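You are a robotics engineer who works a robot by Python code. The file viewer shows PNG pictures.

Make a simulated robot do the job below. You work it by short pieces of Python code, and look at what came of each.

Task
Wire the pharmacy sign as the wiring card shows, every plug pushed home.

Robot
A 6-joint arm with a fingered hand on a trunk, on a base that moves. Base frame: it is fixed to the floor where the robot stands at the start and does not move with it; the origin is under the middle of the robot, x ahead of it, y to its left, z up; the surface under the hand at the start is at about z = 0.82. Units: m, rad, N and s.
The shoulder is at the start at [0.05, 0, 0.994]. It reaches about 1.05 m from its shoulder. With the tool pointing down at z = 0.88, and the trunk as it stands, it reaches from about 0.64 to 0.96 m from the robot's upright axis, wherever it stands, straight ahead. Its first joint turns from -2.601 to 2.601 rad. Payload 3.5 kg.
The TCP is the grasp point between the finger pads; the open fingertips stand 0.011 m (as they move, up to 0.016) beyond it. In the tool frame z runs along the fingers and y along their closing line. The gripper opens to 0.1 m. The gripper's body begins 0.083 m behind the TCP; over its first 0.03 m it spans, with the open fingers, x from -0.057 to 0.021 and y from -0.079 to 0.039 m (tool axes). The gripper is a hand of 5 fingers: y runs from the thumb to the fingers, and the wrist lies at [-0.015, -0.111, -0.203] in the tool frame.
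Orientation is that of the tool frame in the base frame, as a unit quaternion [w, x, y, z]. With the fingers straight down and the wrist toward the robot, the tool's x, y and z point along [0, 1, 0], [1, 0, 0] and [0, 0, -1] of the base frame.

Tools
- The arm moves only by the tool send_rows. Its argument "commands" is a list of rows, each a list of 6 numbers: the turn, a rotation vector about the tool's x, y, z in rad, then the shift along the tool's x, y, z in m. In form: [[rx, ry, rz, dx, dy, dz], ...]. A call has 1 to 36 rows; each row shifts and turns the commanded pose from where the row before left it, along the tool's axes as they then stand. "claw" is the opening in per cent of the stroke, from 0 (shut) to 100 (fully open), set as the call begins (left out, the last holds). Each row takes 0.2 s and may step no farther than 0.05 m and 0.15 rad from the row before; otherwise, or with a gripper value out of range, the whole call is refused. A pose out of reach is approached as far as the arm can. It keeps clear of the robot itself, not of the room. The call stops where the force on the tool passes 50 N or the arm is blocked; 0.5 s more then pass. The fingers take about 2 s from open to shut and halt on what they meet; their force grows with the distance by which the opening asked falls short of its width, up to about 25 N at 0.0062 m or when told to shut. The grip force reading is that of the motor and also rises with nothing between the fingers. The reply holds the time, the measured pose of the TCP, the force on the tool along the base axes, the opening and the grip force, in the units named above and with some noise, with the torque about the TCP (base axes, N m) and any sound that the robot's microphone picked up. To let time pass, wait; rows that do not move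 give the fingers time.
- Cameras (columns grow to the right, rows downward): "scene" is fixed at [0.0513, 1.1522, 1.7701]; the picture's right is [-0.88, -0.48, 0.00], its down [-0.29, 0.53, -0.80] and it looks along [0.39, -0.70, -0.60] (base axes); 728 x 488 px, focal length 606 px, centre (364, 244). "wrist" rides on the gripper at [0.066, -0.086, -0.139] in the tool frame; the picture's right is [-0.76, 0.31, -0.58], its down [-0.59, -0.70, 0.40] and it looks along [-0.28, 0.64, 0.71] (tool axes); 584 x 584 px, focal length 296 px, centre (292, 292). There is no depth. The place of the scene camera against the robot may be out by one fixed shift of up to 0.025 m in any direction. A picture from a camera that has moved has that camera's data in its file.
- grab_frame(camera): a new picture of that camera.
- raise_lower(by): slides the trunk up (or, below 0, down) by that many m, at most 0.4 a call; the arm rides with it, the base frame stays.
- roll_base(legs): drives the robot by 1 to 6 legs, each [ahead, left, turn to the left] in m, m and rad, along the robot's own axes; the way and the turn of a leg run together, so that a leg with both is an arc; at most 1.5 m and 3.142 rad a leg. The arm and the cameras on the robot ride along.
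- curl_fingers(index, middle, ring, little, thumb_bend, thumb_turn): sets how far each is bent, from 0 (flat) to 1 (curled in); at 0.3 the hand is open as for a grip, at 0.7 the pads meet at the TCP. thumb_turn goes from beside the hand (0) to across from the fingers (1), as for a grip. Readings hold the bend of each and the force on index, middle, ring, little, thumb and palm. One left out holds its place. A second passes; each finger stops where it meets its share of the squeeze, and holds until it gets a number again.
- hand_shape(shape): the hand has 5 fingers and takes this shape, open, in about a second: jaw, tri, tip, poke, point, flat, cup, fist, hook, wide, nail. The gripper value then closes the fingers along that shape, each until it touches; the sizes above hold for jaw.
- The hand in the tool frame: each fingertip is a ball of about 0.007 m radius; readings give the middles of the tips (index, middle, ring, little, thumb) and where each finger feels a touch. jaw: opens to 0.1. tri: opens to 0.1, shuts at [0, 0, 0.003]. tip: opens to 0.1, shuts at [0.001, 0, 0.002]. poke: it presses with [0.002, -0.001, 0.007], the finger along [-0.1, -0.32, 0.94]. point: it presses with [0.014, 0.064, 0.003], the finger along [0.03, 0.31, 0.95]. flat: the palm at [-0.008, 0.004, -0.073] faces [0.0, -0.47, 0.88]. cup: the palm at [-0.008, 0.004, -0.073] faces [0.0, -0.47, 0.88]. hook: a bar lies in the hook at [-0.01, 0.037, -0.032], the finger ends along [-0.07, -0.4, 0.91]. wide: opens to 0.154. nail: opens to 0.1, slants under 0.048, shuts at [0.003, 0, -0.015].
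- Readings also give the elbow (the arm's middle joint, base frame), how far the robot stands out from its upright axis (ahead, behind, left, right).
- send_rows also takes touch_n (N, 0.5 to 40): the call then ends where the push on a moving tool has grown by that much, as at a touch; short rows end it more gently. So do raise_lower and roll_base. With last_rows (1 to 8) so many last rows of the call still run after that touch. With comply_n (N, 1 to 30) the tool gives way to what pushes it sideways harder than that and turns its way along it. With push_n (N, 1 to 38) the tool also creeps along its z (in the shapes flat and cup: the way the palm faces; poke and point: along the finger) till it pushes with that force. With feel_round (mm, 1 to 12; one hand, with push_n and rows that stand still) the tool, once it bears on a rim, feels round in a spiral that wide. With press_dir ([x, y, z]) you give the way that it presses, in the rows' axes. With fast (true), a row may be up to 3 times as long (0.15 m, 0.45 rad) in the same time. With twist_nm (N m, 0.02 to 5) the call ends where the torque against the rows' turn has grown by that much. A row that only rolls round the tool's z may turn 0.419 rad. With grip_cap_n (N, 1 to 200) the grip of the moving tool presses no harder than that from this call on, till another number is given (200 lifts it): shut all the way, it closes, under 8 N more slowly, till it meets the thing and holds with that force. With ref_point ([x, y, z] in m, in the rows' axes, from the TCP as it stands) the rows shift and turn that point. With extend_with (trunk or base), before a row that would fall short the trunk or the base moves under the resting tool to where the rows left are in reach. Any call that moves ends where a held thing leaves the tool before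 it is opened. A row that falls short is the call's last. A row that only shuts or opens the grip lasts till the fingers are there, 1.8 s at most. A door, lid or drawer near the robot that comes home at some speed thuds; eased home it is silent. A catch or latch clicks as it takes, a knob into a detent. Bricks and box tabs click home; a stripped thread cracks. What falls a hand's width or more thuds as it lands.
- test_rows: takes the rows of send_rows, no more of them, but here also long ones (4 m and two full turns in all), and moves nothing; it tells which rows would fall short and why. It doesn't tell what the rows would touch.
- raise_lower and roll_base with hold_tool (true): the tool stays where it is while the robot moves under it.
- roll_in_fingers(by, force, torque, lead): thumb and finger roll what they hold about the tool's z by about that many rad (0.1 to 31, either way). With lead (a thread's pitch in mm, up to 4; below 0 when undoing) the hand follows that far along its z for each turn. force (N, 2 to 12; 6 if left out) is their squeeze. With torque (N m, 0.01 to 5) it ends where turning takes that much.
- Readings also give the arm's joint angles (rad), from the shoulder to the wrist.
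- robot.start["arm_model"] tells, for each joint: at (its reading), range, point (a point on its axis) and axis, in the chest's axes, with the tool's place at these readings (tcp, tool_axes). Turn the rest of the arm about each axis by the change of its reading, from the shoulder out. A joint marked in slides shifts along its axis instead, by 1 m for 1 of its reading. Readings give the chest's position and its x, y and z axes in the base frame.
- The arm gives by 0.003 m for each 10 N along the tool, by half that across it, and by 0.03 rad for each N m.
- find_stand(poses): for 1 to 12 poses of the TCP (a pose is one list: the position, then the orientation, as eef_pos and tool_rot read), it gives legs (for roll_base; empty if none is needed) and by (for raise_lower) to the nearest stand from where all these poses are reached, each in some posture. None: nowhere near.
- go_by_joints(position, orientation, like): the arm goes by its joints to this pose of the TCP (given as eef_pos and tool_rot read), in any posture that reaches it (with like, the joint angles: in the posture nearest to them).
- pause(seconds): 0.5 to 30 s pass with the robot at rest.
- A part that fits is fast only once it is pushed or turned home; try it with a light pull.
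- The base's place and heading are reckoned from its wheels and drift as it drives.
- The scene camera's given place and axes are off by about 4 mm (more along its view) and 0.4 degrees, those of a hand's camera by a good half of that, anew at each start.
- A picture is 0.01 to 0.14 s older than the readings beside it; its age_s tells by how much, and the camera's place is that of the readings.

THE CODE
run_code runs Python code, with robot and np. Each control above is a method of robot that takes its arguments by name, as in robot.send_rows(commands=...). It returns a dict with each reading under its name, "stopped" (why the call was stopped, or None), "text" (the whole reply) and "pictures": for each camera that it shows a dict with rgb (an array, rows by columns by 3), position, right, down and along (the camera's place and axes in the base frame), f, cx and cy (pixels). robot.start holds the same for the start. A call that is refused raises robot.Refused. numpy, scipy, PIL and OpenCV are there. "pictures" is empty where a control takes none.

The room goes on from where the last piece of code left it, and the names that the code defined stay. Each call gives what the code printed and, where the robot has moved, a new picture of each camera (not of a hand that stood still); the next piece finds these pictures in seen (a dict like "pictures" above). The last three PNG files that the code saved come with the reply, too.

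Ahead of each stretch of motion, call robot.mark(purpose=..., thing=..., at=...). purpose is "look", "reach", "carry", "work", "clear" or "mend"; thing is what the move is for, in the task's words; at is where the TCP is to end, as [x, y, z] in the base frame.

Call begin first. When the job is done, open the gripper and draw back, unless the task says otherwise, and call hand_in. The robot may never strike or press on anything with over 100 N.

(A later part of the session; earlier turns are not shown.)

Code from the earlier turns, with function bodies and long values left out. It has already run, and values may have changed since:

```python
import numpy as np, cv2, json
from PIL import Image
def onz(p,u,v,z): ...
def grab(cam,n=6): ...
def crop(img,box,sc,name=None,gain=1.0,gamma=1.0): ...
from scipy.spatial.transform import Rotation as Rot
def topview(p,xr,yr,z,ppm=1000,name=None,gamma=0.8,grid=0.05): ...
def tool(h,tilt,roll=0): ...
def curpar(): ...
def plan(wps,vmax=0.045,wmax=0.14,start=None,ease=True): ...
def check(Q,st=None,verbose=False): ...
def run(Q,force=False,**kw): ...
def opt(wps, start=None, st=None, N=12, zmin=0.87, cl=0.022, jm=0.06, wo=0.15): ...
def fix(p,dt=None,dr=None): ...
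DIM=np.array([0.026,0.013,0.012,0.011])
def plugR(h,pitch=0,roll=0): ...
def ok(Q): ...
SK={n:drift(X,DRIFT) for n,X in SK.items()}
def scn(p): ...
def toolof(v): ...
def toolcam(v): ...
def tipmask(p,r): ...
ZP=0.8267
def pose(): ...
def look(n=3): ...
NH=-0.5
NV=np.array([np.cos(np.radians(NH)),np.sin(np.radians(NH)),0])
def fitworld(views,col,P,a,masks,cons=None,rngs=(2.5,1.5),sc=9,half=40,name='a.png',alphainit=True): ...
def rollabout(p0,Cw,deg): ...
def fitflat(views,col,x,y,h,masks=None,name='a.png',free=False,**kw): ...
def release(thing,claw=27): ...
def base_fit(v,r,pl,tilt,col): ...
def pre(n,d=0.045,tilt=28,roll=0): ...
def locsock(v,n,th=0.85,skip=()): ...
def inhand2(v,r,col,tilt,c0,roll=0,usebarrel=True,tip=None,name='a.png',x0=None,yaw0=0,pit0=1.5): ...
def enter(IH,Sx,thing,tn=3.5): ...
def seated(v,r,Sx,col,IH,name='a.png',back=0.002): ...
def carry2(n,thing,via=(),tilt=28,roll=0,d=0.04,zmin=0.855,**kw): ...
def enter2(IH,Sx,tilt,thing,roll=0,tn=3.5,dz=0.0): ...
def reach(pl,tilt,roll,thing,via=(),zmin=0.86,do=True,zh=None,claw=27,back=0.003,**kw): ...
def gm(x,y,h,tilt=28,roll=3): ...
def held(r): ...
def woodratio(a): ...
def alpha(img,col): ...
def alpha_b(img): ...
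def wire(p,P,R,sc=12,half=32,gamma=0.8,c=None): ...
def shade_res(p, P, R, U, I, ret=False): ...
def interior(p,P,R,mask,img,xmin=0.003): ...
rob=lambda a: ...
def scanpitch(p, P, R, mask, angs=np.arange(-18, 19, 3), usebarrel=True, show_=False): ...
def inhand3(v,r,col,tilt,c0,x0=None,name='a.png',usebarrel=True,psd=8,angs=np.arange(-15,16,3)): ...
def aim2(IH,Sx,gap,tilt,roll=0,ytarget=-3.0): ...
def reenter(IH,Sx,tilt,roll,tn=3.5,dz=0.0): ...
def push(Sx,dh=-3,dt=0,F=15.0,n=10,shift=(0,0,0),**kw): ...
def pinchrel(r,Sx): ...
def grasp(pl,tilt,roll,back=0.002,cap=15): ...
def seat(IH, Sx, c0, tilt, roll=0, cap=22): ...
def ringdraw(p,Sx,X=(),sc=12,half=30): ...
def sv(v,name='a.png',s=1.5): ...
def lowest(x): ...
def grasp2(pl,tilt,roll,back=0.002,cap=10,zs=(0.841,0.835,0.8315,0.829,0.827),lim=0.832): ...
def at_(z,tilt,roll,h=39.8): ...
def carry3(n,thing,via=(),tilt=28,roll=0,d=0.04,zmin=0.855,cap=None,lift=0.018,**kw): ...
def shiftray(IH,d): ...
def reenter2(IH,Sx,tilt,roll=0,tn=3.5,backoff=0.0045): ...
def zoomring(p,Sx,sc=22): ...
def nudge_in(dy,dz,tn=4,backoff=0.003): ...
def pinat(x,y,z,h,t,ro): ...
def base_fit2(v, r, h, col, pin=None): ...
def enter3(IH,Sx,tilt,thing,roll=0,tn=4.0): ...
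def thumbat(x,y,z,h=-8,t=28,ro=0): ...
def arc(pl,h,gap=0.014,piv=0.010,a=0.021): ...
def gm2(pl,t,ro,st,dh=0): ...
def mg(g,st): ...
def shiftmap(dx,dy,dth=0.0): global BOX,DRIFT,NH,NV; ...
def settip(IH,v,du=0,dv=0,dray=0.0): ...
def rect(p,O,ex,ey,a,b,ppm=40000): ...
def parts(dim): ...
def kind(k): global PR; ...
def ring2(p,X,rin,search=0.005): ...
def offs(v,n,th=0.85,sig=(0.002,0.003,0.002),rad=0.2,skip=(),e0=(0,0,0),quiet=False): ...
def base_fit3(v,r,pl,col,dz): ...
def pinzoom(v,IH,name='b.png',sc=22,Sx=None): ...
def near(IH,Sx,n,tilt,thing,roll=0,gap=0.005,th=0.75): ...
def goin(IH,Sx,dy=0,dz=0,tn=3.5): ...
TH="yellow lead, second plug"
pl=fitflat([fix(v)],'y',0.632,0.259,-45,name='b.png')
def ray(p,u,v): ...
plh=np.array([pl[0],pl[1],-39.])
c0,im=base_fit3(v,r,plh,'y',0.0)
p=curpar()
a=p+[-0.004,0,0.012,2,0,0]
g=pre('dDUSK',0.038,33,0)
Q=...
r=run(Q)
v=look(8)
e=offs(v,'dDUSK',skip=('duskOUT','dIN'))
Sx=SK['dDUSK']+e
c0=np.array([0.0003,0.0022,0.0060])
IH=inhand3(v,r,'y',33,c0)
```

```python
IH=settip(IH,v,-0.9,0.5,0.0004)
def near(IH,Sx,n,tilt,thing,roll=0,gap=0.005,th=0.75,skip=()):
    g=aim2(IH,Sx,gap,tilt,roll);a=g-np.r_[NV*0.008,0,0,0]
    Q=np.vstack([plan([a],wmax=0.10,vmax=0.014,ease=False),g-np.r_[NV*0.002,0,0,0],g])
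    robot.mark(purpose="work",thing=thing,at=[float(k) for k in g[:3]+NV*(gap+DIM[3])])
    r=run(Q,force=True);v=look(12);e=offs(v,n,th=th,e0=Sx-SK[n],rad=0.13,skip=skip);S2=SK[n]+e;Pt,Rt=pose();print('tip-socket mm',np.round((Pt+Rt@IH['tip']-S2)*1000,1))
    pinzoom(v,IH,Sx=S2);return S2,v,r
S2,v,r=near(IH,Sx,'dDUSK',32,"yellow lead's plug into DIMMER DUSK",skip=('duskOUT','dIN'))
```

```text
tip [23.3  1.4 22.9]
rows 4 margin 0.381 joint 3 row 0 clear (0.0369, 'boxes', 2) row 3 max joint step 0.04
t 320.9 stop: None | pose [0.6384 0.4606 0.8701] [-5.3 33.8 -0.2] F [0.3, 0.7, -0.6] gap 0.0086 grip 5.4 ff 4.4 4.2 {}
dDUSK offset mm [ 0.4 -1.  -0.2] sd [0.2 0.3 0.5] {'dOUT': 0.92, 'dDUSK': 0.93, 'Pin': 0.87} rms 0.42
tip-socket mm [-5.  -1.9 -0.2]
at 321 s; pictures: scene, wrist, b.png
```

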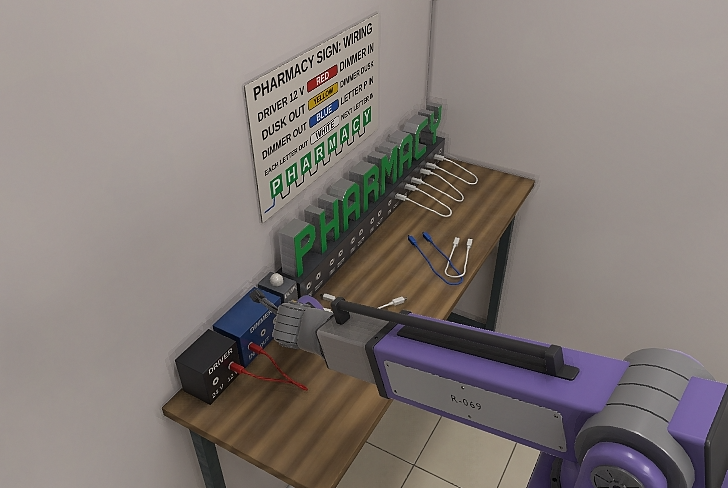

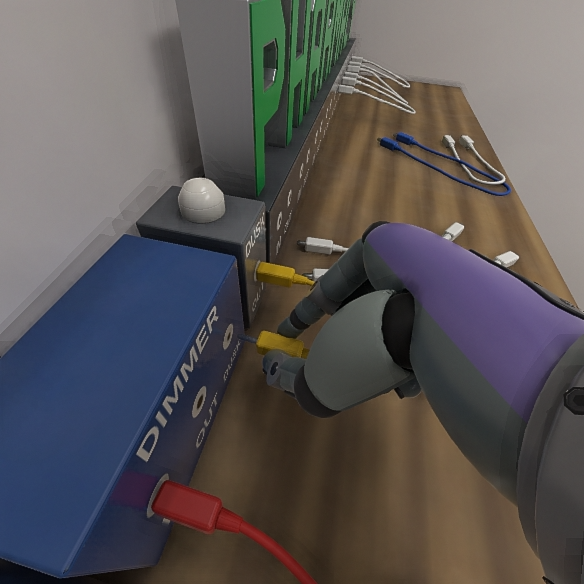

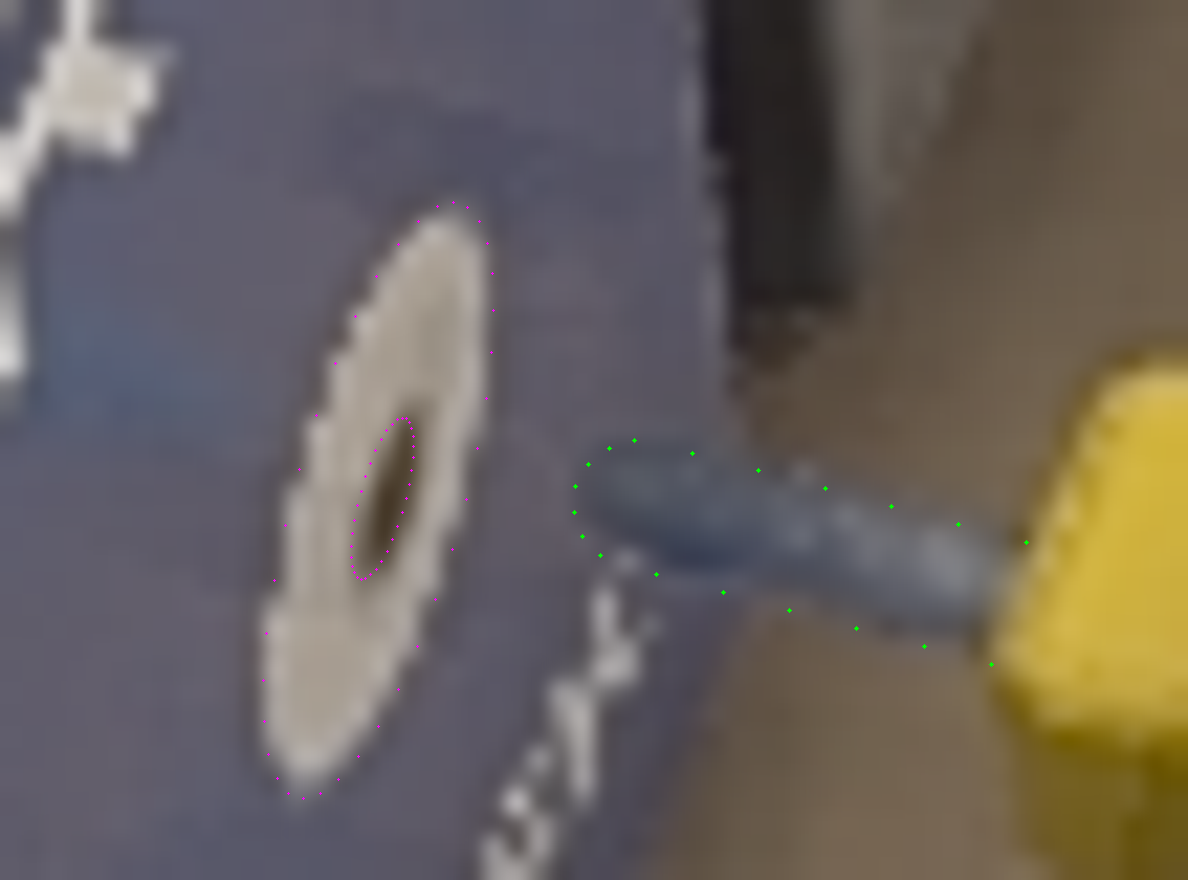

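```python
Sx=S2;r,v=goin(IH,Sx,dy=0.0019,dz=0.0002);print(r['touch'],r['fingertips'][0],r['fingertips'][4])
crop(v['rgb'],(205,275,335,395),7,name='a.png',gamma=0.8)
```

```text
rows 5 margin 0.494 joint 3 row 0 clear (0.0202, 'boxes', 2) row 4 max joint step 0.00
t 322.6 stop: stopped in row 5: the force on the tool changed by as much as was asked; the commanded pose now lies on the row's line, as far along as the tool got | pose [0.6499 0.4627 0.8697] [-5.3 33.8 -0.2] F [0.4, -0.4, 0.0] gap 0.0071 grip 7.4 ff 6.8 6.4 {}
tip-socket mm [ 7.1  1.1 -1.1] None
pinch-socket mm [-22.7   3.2   3.2]
[[0.0008, 0.008, 0.0026], None, None, None, [0.0008, -0.004, 0.0028]] [0.0015, 0.0123, 0.003] [0.0012, -0.0103, 0.0025]
at 323 s; pictures: scene, wrist, a.png
```

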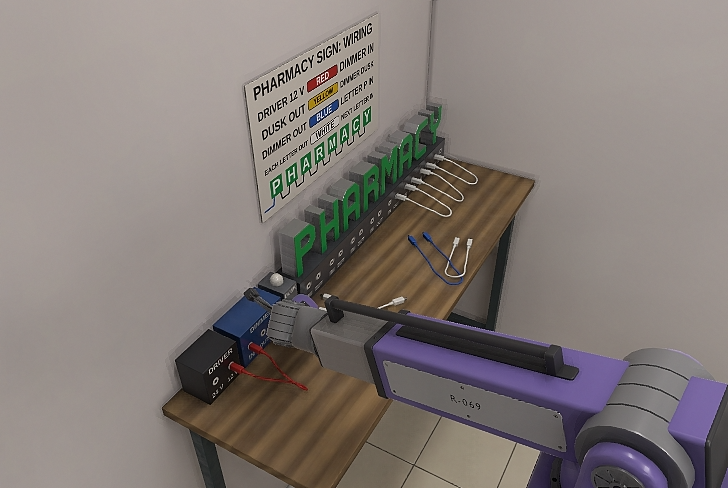

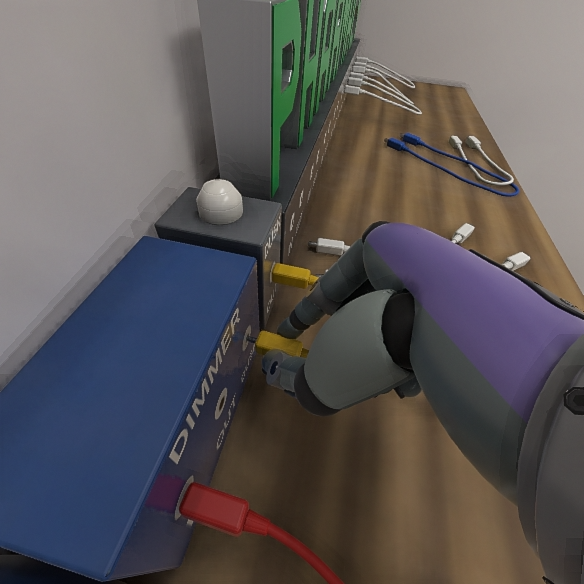

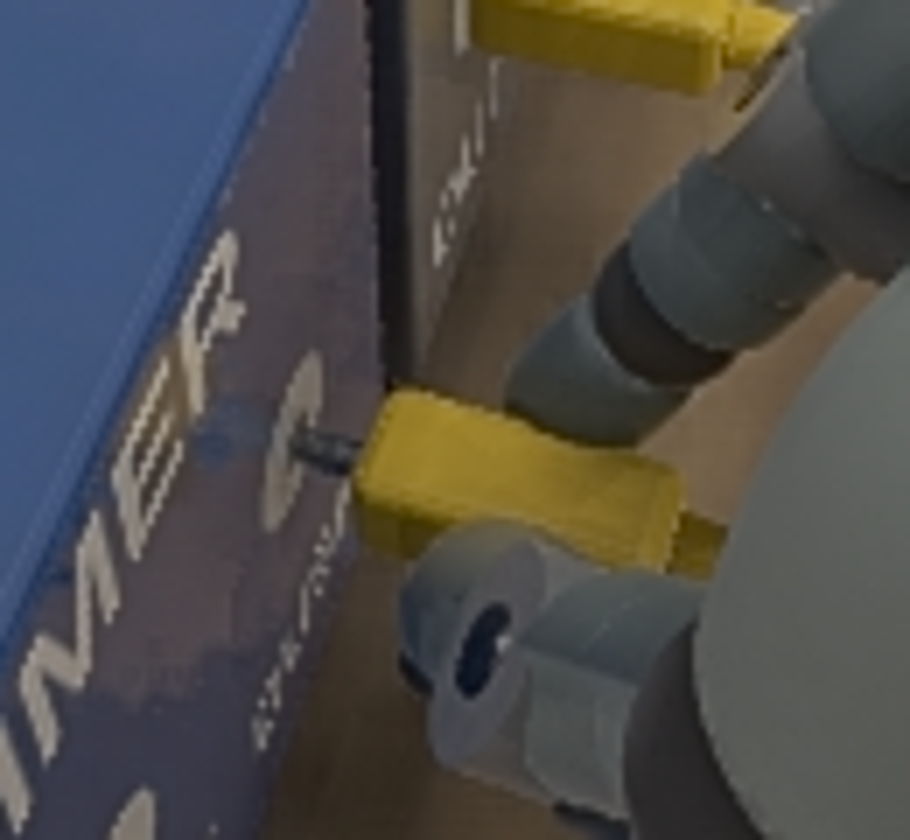

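```python
r,v=push(Sx,dh=0,shift=(0,-0.001,-0.0003),F=16,grip_cap_n=22,claw=0);print(r.get('heard'));pinchrel(r,Sx);print(r['touch'],r['fingertips'][0],r['fingertips'][4])
crop(v['rgb'],(205,275,335,395),7,name='a.png',gamma=0.8)
```

```text
rows 10 margin 0.539 joint 3 row 0 clear (0.0251, 'boxes', 2) row 0 max joint step 0.00
t 325.1 stop: None | pose [0.6598 0.4606 0.8703] [-5.8 33.3 -0.2] F [-11.6, 1.4, 0.7] gap 0.0049 grip 22.1 ff 21.1 21.8 {'mean force': [-10.14, -0.4, 0.16], 'heard': 'snap'}
snap
pinch-socket mm [-14.3   0.7   4.9]
[[0.0011, 0.0088, 0.0034], None, None, None, [-0.0011, -0.0033, 0.0015]] [0.0015, 0.0123, 0.003] [-0.0013, -0.007, 0.0021]
at 325 s; pictures: scene, wrist, a.png
```

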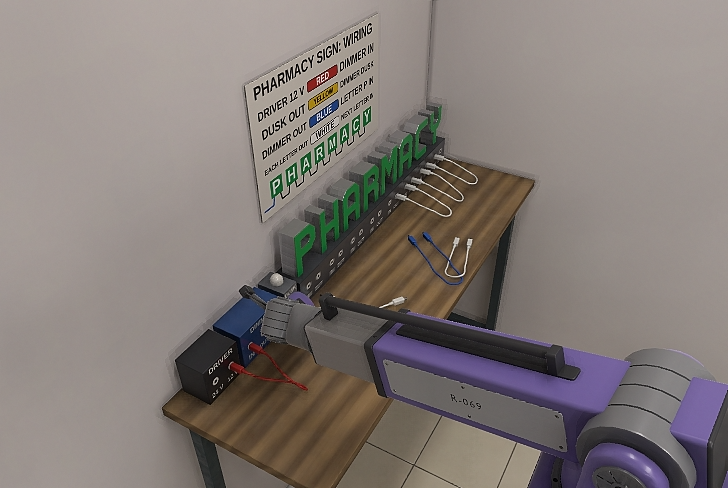

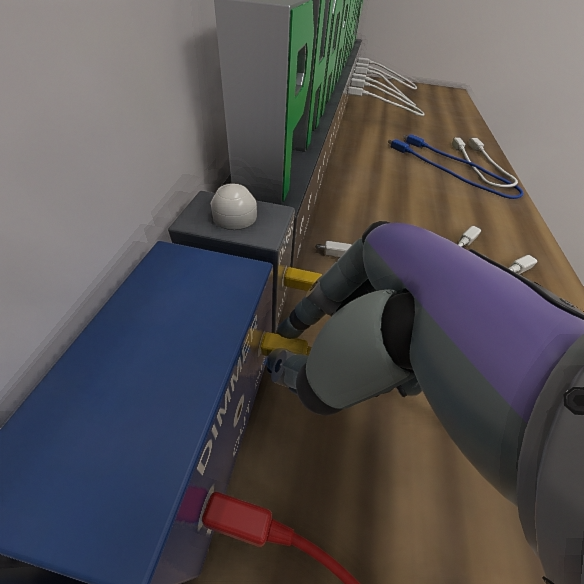

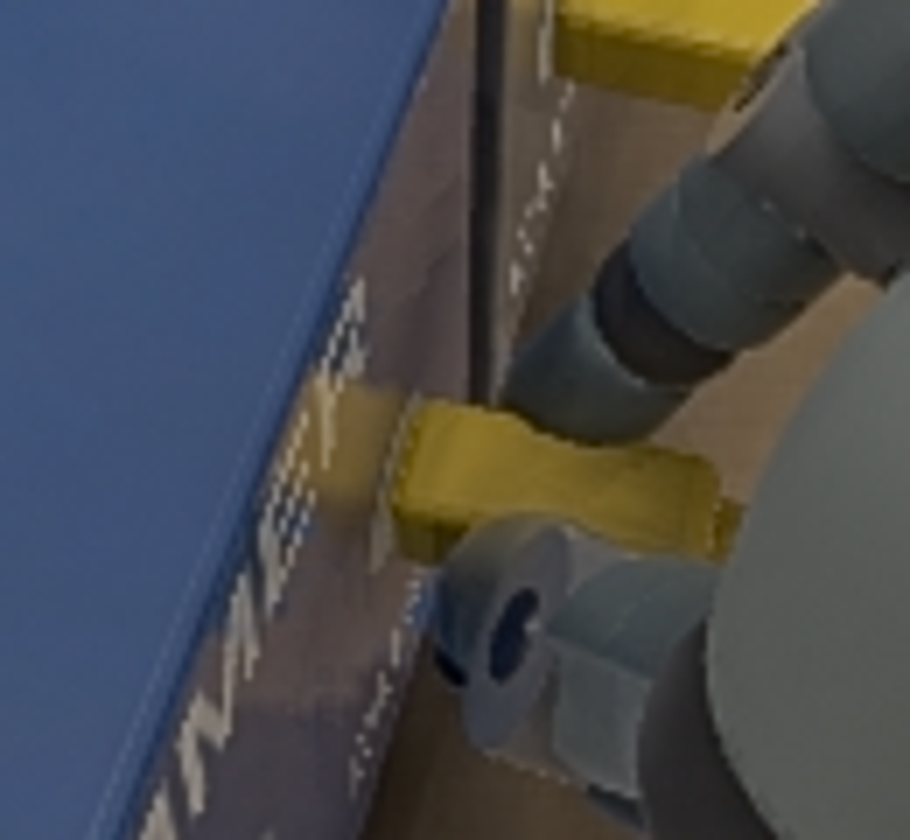

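```python
r=release("yellow lead");kind('w')
TH="white lead P OUT - H IN, first plug"
pl=np.array([0.6366,0.3085,5.]);print(gm(*pl,30,2))
r=reach(pl,30,2,TH,via=[[0.632,0.40,0.903,0,31,1],[0.630,0.335,0.893,4,30,2]],claw=27,back=0.002)
v=look(6);pl=fitflat([fix(v)],'w',*pl,name='b.png');sv(v)
```

```text
t 328.1 stop: None | pose [0.651  0.4623 0.8932] [-5.8 33.2 -0.2] F [0.0, 0.1, 0.2] gap 0.0295 grip 0.1 ff 0.0 0.0 {}
 0.57  0.60/1 c0.015
rows 7 margin 0.359 joint 3 row 1 clear (0.0331, 'base', 2) row 5 max joint step 0.17
rows 7 margin 0.359 joint 3 row 1 clear (0.0331, 'base', 2) row 5 max joint step 0.17
t 330.2 stop: None | pose [0.6337 0.3088 0.8512] [ 5.4 30.4  2. ] F [-0.1, 0.2, 0.2] gap 0.0295 grip 0.0 ff 0.0 0.0 {}
flat [0.637  0.3094 0.8267] [ 2.8 -0.  -0. ]
at 330 s; pictures: scene, wrist, b.png, a.png
```

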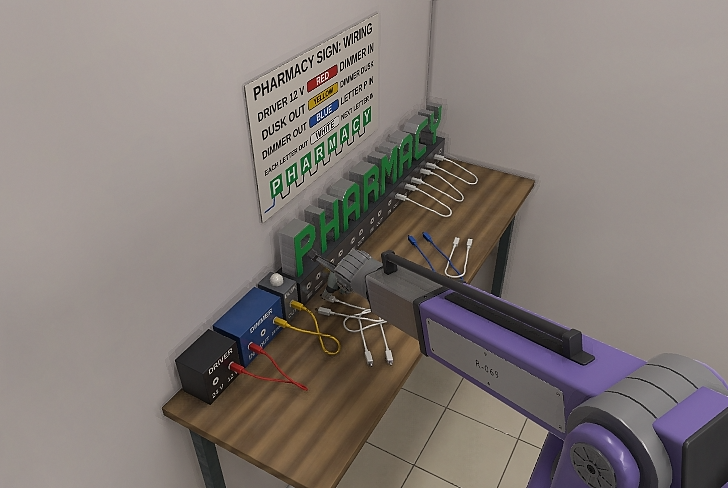

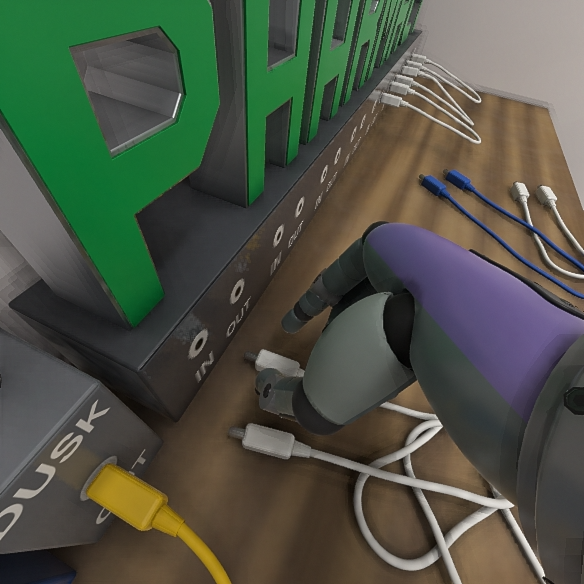

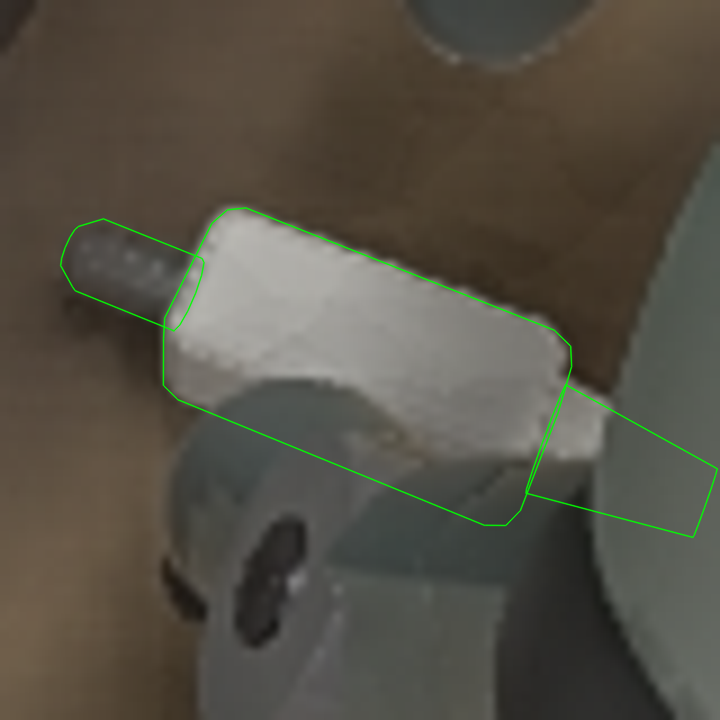

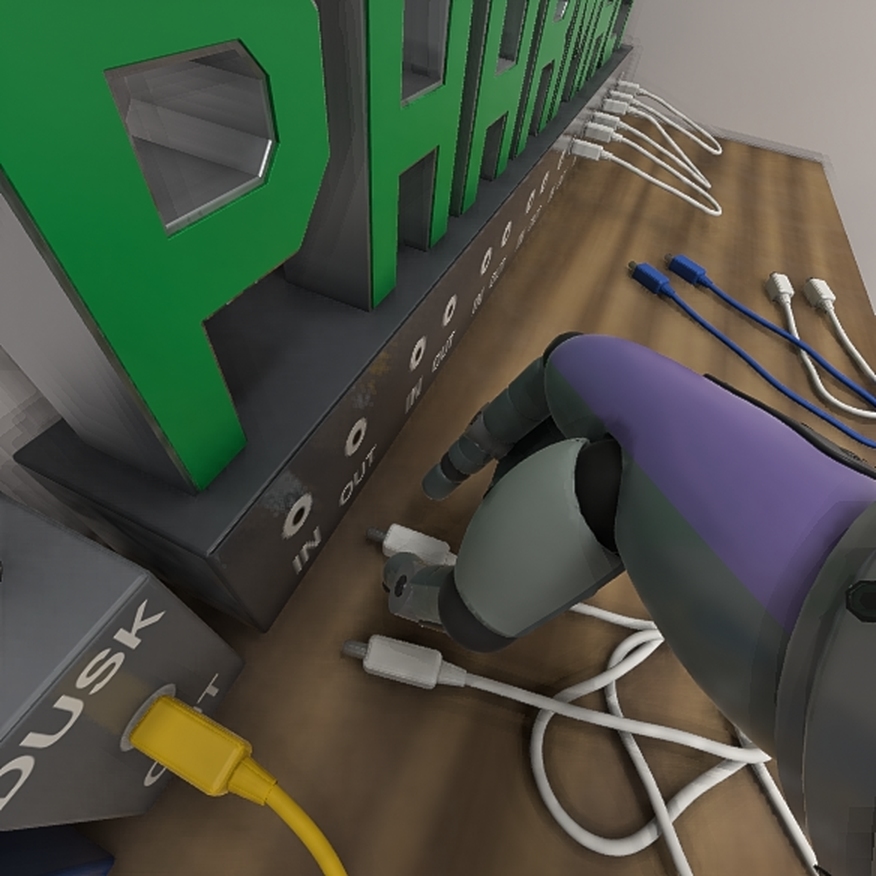

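```python
def base_fit4(v,r,pl,col,n=None,th=0.85,skip=()):
    dz=0.0
    if n: dz=offs(v,n,th=th,skip=skip)[2]
    p=fix(v);Pt,Rt=toolof(v);f=(np.array(r['fingertips'][0])+r['fingertips'][4])/2;mid=Pt+Rt@f;tilt=curpar()[4]
    cons=lambda x:np.r_[(x[2]-ZP-dz-0.0002)/0.0002,x[4]/1.0,x[5]/8]
    x,ims=fitworld([p],col,[mid[0],mid[1],ZP],[pl[2],0,0],[tipmask(toolcam(v),r)],cons,name=None)
    R=Rt.T@plugR(*x[3:]);c=Rt.T@(x[:3]-Pt);tp=c+R[:,0]*(DIM[0]/2+DIM[3]);ang=Rot.from_matrix(tool(0,tilt)@R).as_euler('ZYX',degrees=True)*[1,-1,1]
    print('on table: c',np.round(c*1000,1),'tip',np.round(tp*1000,1),'ypr',np.round(ang,1),'pinch in plug',np.round((mid-x[:3])@plugR(*x[3:])*1000,1))
    Image.fromarray(ims[0]).save('a.png');return dict(x=np.r_[c,ang],R=R,tip=tp,tilt=tilt)
pl[2]=3.8;r,vg=grasp2(pl,30,2,cap=11);v=look(6);IB=base_fit4(v,r,pl,'w','Pout')
```

```text
rows 5 margin 0.564 joint 1 row 4 clear (0.012, 'table', 6) row 4 max joint step 0.01
t 331.7 stop: None | pose [0.6323 0.311  0.8323] [ 3.9 30.1  1.8] F [-0.1, 1.2, -0.3] gap 0.0295 grip 0.1 ff 0.1 0.4 {}
tips [0.8282 0.8315]
t 333.4 stop: None | pose [0.6321 0.3109 0.832 ] [ 4.  30.   1.9] F [0.2, -0.7, 0.1] gap 0.0082 grip 5.2 ff 6.5 7.4 {'mean force': [-0.08, 0.13, 0.63]}
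[[0.0028, 0.0089, 0.0034], None, None, None, [0.0001, -0.0046, 0.0045]] [0.0022, 0.0124, 0.0034] [-0.0002, -0.0085, 0.0022]
Pout offset mm [0.1 0.4 0.5] sd [0.1 0.2 0.3] {'Pin': 0.93, 'Pout': 0.93, 'Hin': 0.95, 'Hout': 0.94, 'Ain': 0.91, 'Aout': 0.86} rms 0.27
on table: c [0.4 2.  6.6] tip [20.6  0.8 18.2] ypr [ 2.9 -0.3 -2.5] pinch in plug [-1.4 -0.   3.6]
at 334 s; pictures: scene, wrist, a.png
```

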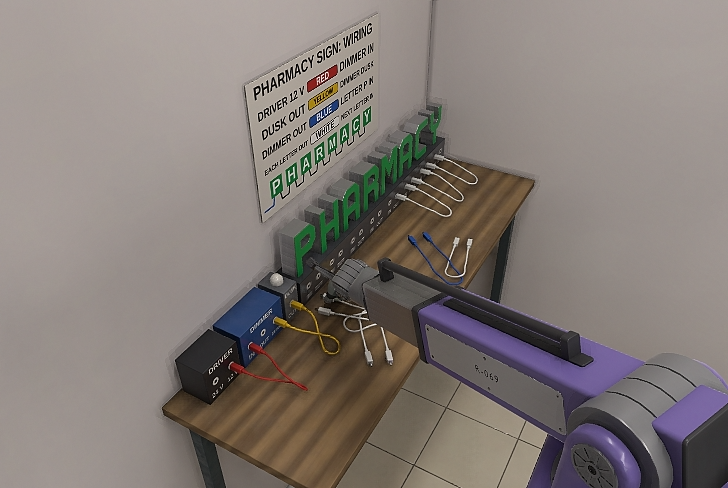

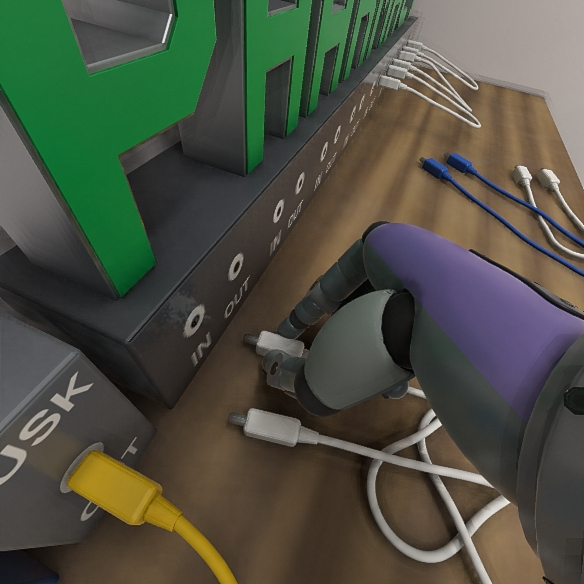

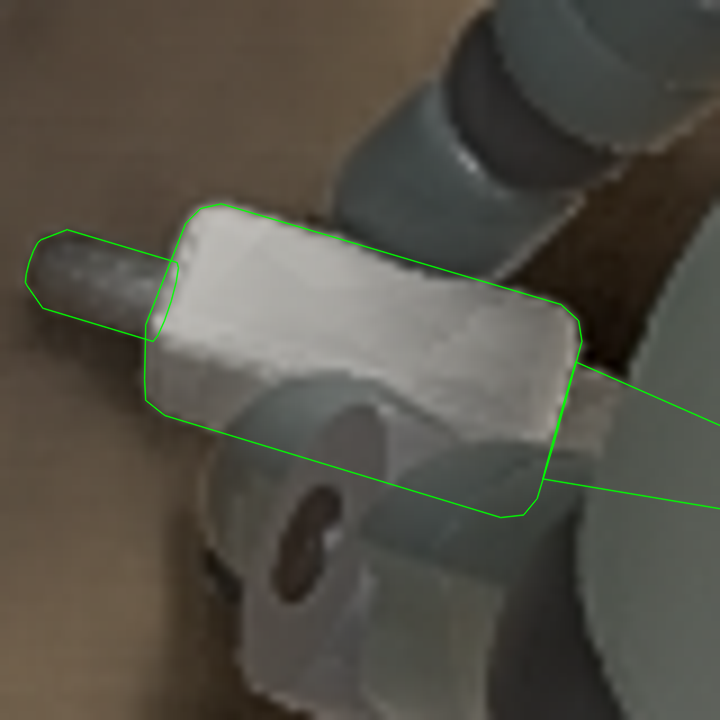

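```python
def tonear(n,IB,thing,via=(),roll=0,gap=0.007,lift=0.016,d=0.022,zmin=0.85,do=True,**kw):
    tilt=IB['tilt'];J=dict(IB);J['x']=IB['x'].copy();J['x'][4]+=1.0
    g=aim2(J,SK[n],gap,tilt,roll);b=g-np.r_[NV*(d-gap),0,0,0];p=curpar();a=p.copy();a[2]+=lift
    Q=np.vstack([a,opt(list(via)+[b],start=a,zmin=min(zmin,a[2]),**kw),g-np.r_[NV*0.005,0,0,0],g-np.r_[NV*0.001,0,0,0],g])
    if not do: check(Q[1:]);ok(Q);return Q
    if check(Q[1:]) and ok(Q):
        robot.mark(purpose="carry",thing=thing,at=[float(k) for k in g[:3]]);r=run(Q,force=True);print(r.get('touch'),r['fingertips'][0],r['fingertips'][4]);return r
    raise Exception('path')
def measure(n,IB,r,col,th=0.75,skip=()):
    v=look(12);S2=SK[n]+offs(v,n,th=th,rad=0.13,skip=skip)
    IH=inhand3(v,r,col,IB['tilt'],IB['x'][:3],x0=IB['x']+[0,0,0,0,1,0],usebarrel=False,psd=3);Pt,Rt=pose();print('tip-socket mm',np.round((Pt+Rt@IH['tip']-S2)*1000,1))
    pinzoom(v,IH,Sx=S2);return S2,v,IH
r=tonear('Hin',IB,TH,via=[[0.628,0.275,0.866,-1,30,1]],d=0.016)
S2,v,IH=measure('Hin',IB,r,'w')
```

```text
rows 6 margin 0.619 joint 1 row 0 clear (0.0276, 'letters', 12) row 5 max joint step 0.09
rows 7 margin 0.593 joint 1 row 0 clear (0.0276, 'letters', 12) row 6 max joint step 0.09
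t 335.5 stop: None | pose [0.6408 0.2371 0.8677] [-6.7 29.3  0.2] F [0.4, 0.7, -0.1] gap 0.0082 grip 5.6 ff 4.2 4.5 {}
[[0.0009, 0.0088, 0.0032], None, None, None, [0.0012, -0.004, 0.003]] [0.0003, 0.0132, 0.003] [0.0008, -0.0106, 0.0027]
Hin offset mm [ 0.8 -0.5  0.7] sd [0.1 0.2 0.5] {'Pout': 0.92, 'Hin': 0.9, 'Hout': 0.88} rms 0.24
in hand c [0.7 2.5 6.6] ypr [-2.3  1.6 -2.7] contacts [[-1.2, -6.5, 2.8], [-1.5, 6.3, 3.8]] tip [21.2  3.5 17.6]
scan {-15: np.float64(8.9), -12: np.float64(6.0), -9: np.float64(3.1), -6: np.float64(1.7), -3: np.float64(0.9), 0: np.float64(0.0), 3: np.float64(0.6), 6: np.float64(2.3), 9: np.float64(4.9), 12: np.float64(9.4), 15: np.float64(16.4)}
  final c [0.7 2.5 6.7] ypr [-2.6  2.  -2.9] pitch sd 2.5 tip [21.3  3.5 17.5]
tip-socket mm [-6.5 -2.9 -0.7]
at 336 s; pictures: scene, wrist, a.png, b.png
```

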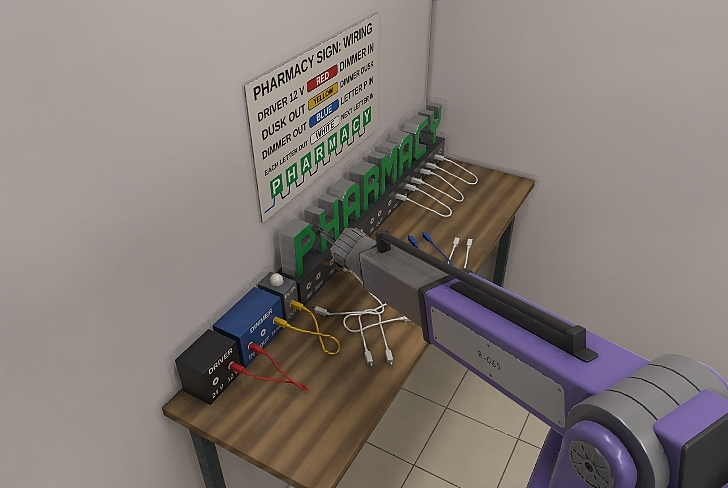

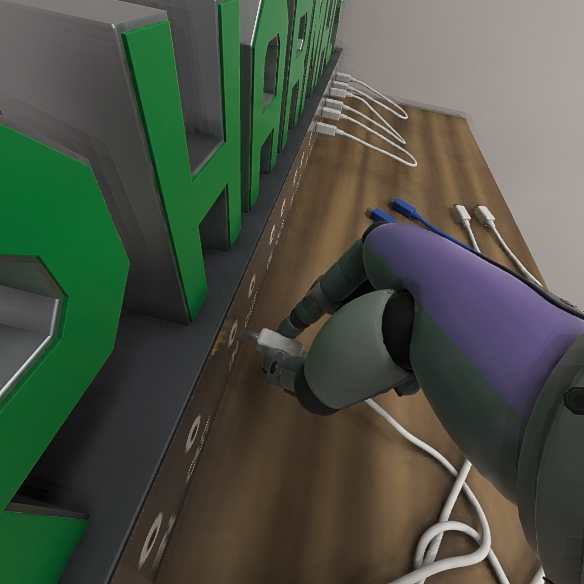

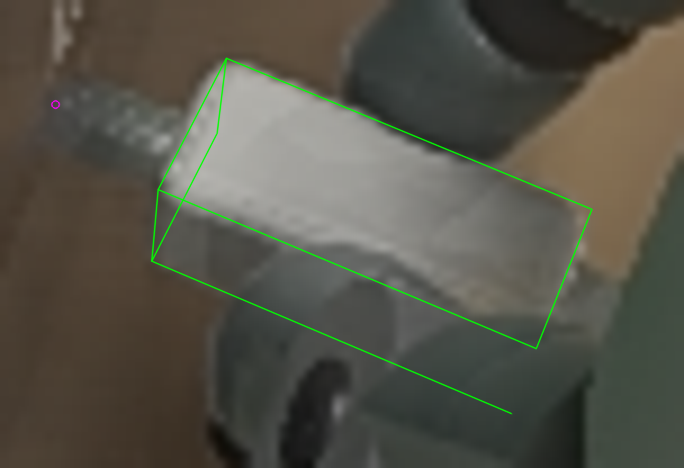

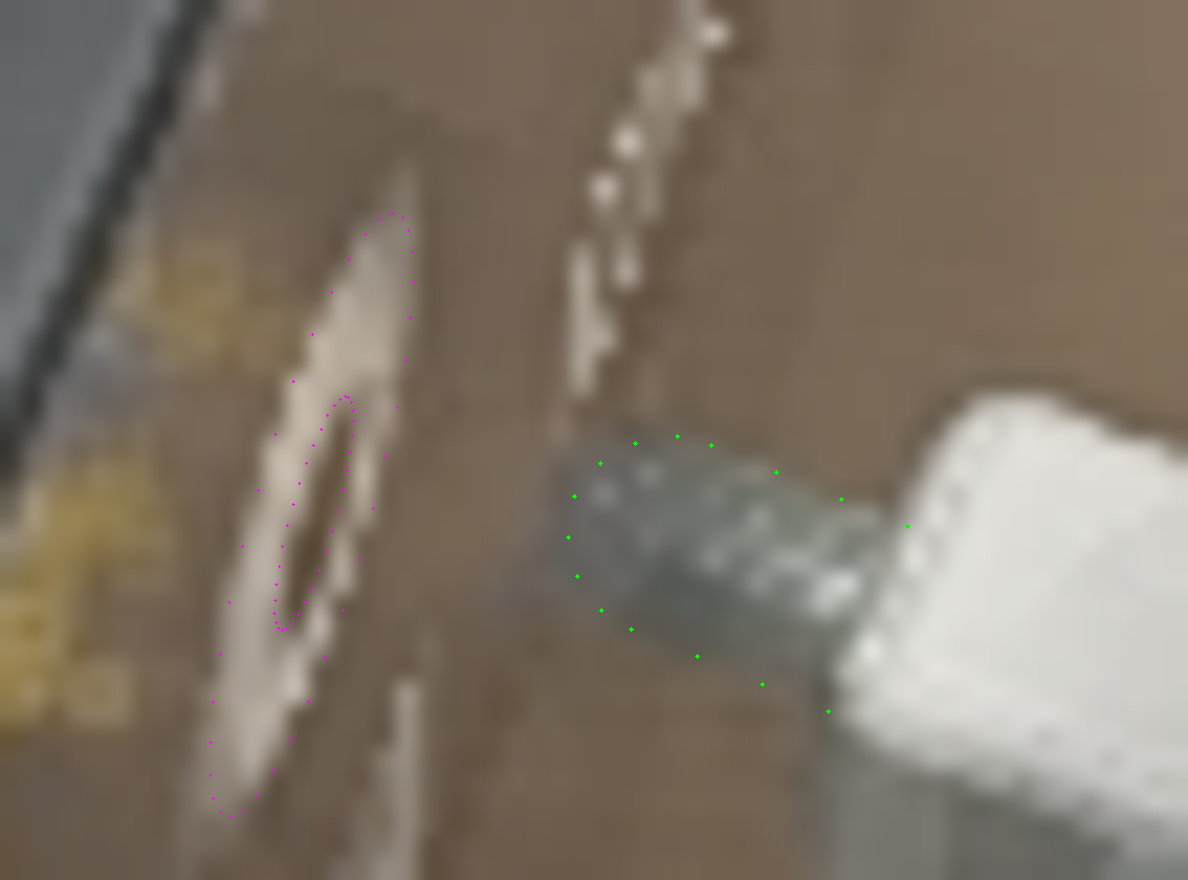

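```python
def goin2(IH,Sx,tilt,thing,roll=0,tn=3.5,dray=0.0004):
    J=shiftray(IH,-dray);g=aim2(J,Sx,0.0,tilt,roll);Pt,Rt=pose();gap=(Sx-Pt-Rt@IH['tip'])@NV;at=lambda d:g+np.r_[NV*d,0,0,0]
    ds=[-max(gap-0.002,0.003)]+[d for d in (-0.002,0.001,0.0045,0.0085,0.012) if d<DIM[3]]
    robot.mark(purpose="work",thing=thing,at=[float(k) for k in at(DIM[3])[:3]])
    Q=np.vstack([plan([at(ds[0])],wmax=0.1,ease=False)]+[at(d) for d in ds[1:]])
    r=run(Q,touch_n=tn,force=True);v=look(6);Pt,Rt=pose();print('tip-socket mm',np.round((Pt+Rt@J['tip']-Sx)*1000,1),r.get('heard'));pinchrel(r,Sx);print(r['touch'],r['fingertips'][0],r['fingertips'][4])
    crop(v['rgb'],(205,275,335,395),7,name='a.png',gamma=0.8);return r,v
Sx=S2;r,v=goin2(IH,Sx,30,"white lead's plug into H IN")
```

```text
rows 6 margin 0.642 joint 1 row 0 clear (0.0126, 'base', 2) row 5 max joint step 0.08
t 337.9 stop: stopped in row 6: the force on the tool changed by as much as was asked; the commanded pose now lies on the row's line, as far along as the tool got | pose [0.6493 0.2375 0.8701] [-0.6 28.1 -0.1] F [0.3, 0.0, -0.5] gap 0.0083 grip 7.7 ff 6.7 7.3 {}
tip-socket mm [ 3.4 -0.5  0.6] None
pinch-socket mm [-22.1   1.7   3.9]
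[[0.0003, 0.0074, 0.0025], None, None, None, [0.0002, -0.0038, 0.0032]] [0.0003, 0.0132, 0.003] [0.0009, -0.0094, 0.0028]
at 338 s; pictures: scene, wrist, a.png
```

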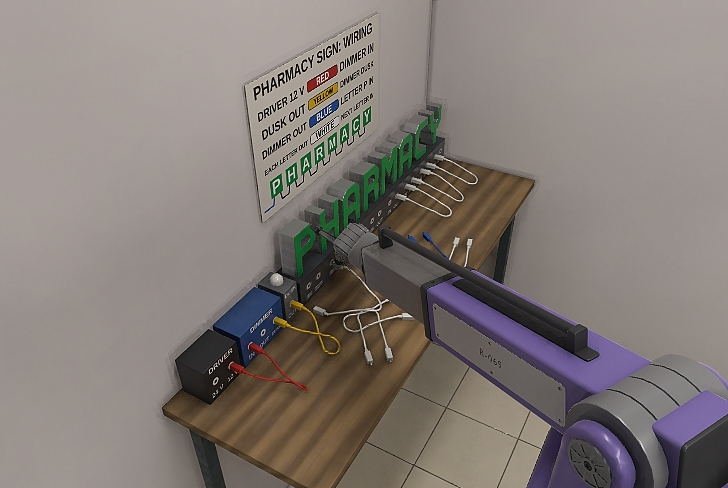

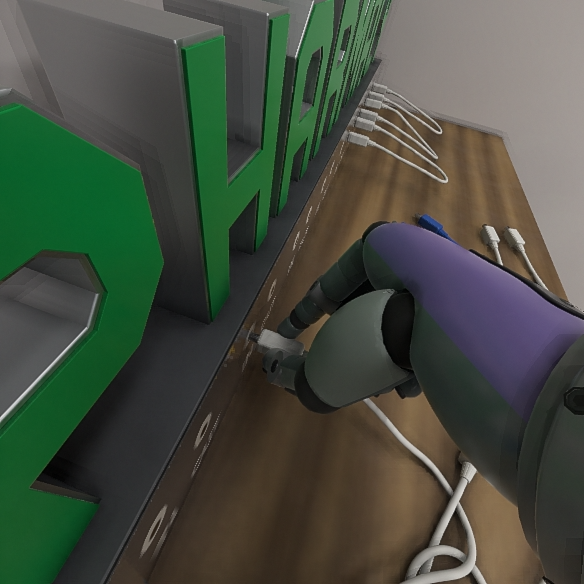

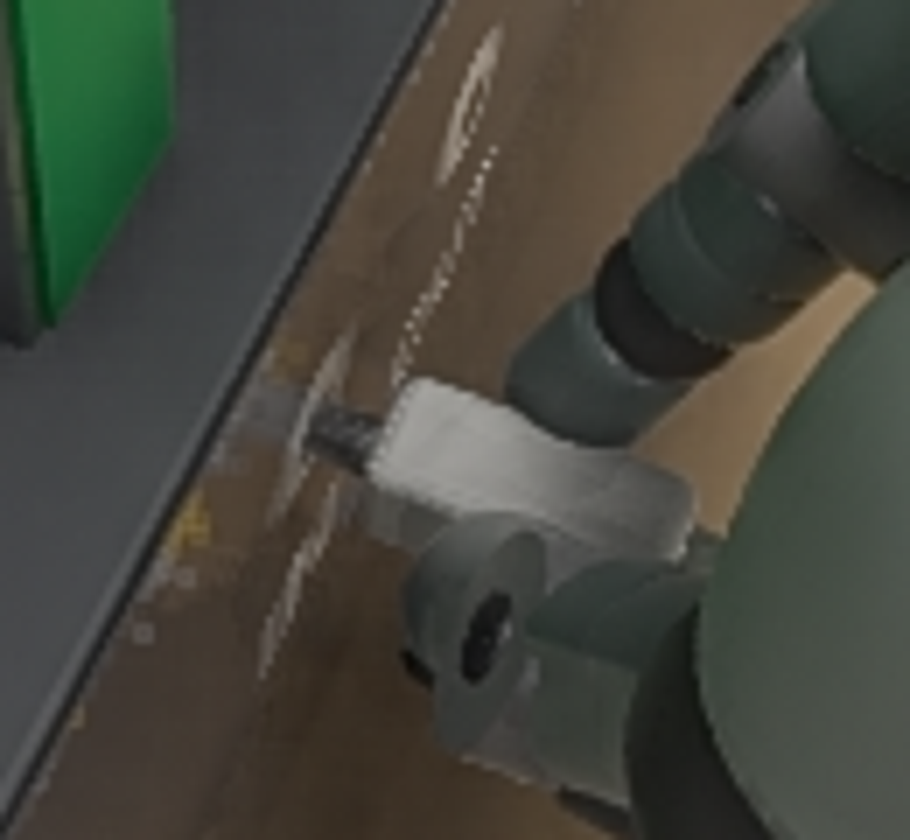

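```python
def home(Sx,dy=0.0,dz=-0.001,ht=-4.5,F=16):
    dh=float(np.clip(NH+ht+0.5-curpar()[3],-6,4))
    r,v=push(Sx,dh=dh,shift=(0,dy+0.024*np.radians(dh)*0.8,dz),F=F,grip_cap_n=22,claw=0);m=pinchrel(r,Sx);print(r['touch'],r['fingertips'][0],r['fingertips'][4])
    crop(v['rgb'],(205,275,335,395),7,name='a.png',gamma=0.8);return r,v,m
r,v,m=home(Sx)
```

```text
rows 10 margin 0.648 joint 1 row 1 clear (0.0174, 'letters', 12) row 2 max joint step 0.04
t 340.5 stop: None | pose [0.6588 0.2378 0.8708] [-4.7 27.8 -0. ] F [-12.8, 0.9, 0.4] gap 0.0058 grip 22.1 ff 20.8 22.0 {'mean force': [-10.18, -0.05, 0.76], 'heard': 'snap'}
pinch-socket mm [-13.2   0.8   3.4]
[[0.0015, 0.0085, 0.0032], None, None, None, [-0.0016, -0.0026, 0.0016]] [0.0003, 0.0132, 0.003] [-0.0023, -0.0082, 0.0015]
at 341 s; pictures: scene, wrist, a.png
```

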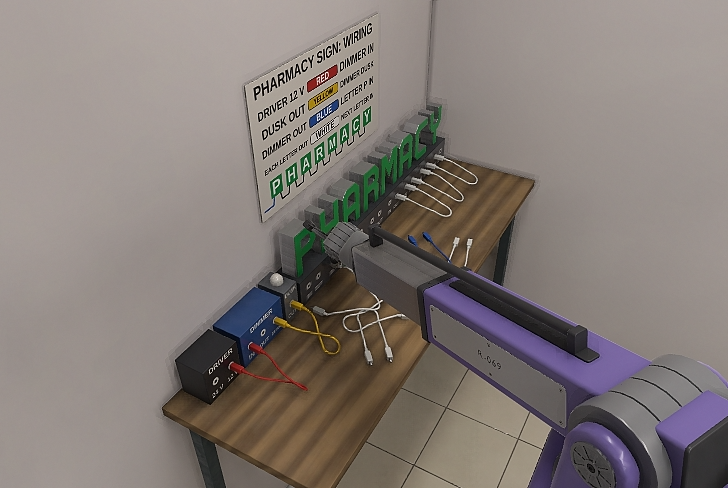

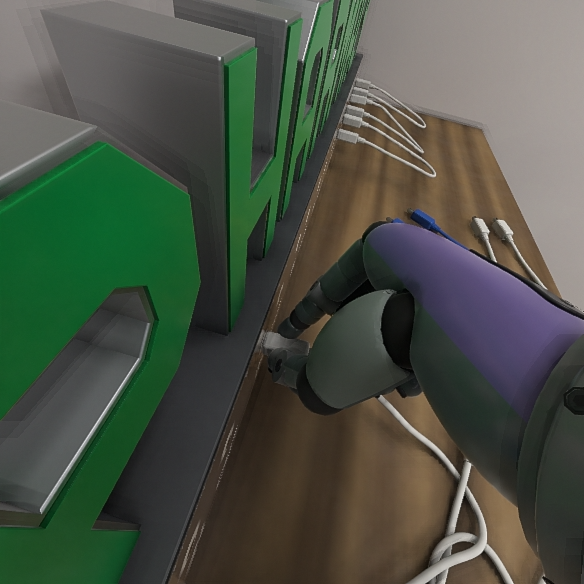

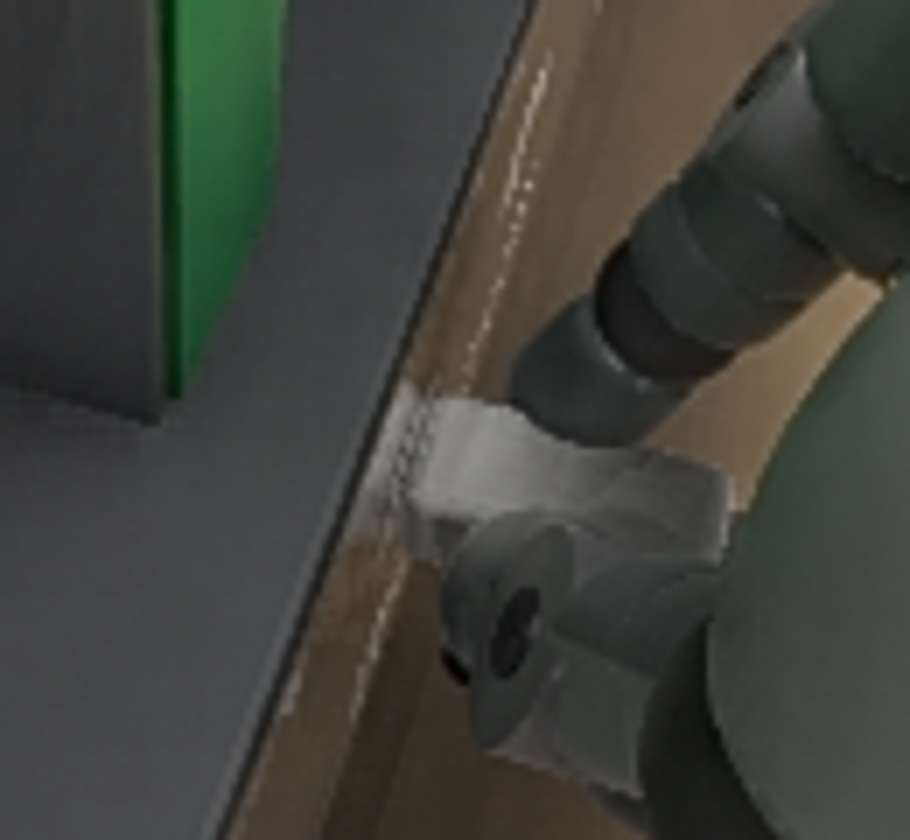

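```python
r=release("white lead P OUT - H IN");v=look(6);S=scn(grab('scene',10));sv(v)
topview(S,(0.40,0.68),(0.19,0.50),ZP,3000,'b.png')
pl=fitflat([S],'w',0.63,0.352,25,name='c.png')
```

```text
t 344.0 stop: None | pose [0.6512 0.2362 0.8937] [-4.8 28.1  0.3] F [1.1, 0.1, 0.1] gap 0.0265 grip 0.1 ff 0.0 0.0 {}
flat [0.6347 0.3576 0.8267] [2. 0. 0.]
at 344 s; pictures: scene, wrist, a.png, b.png, c.png
```

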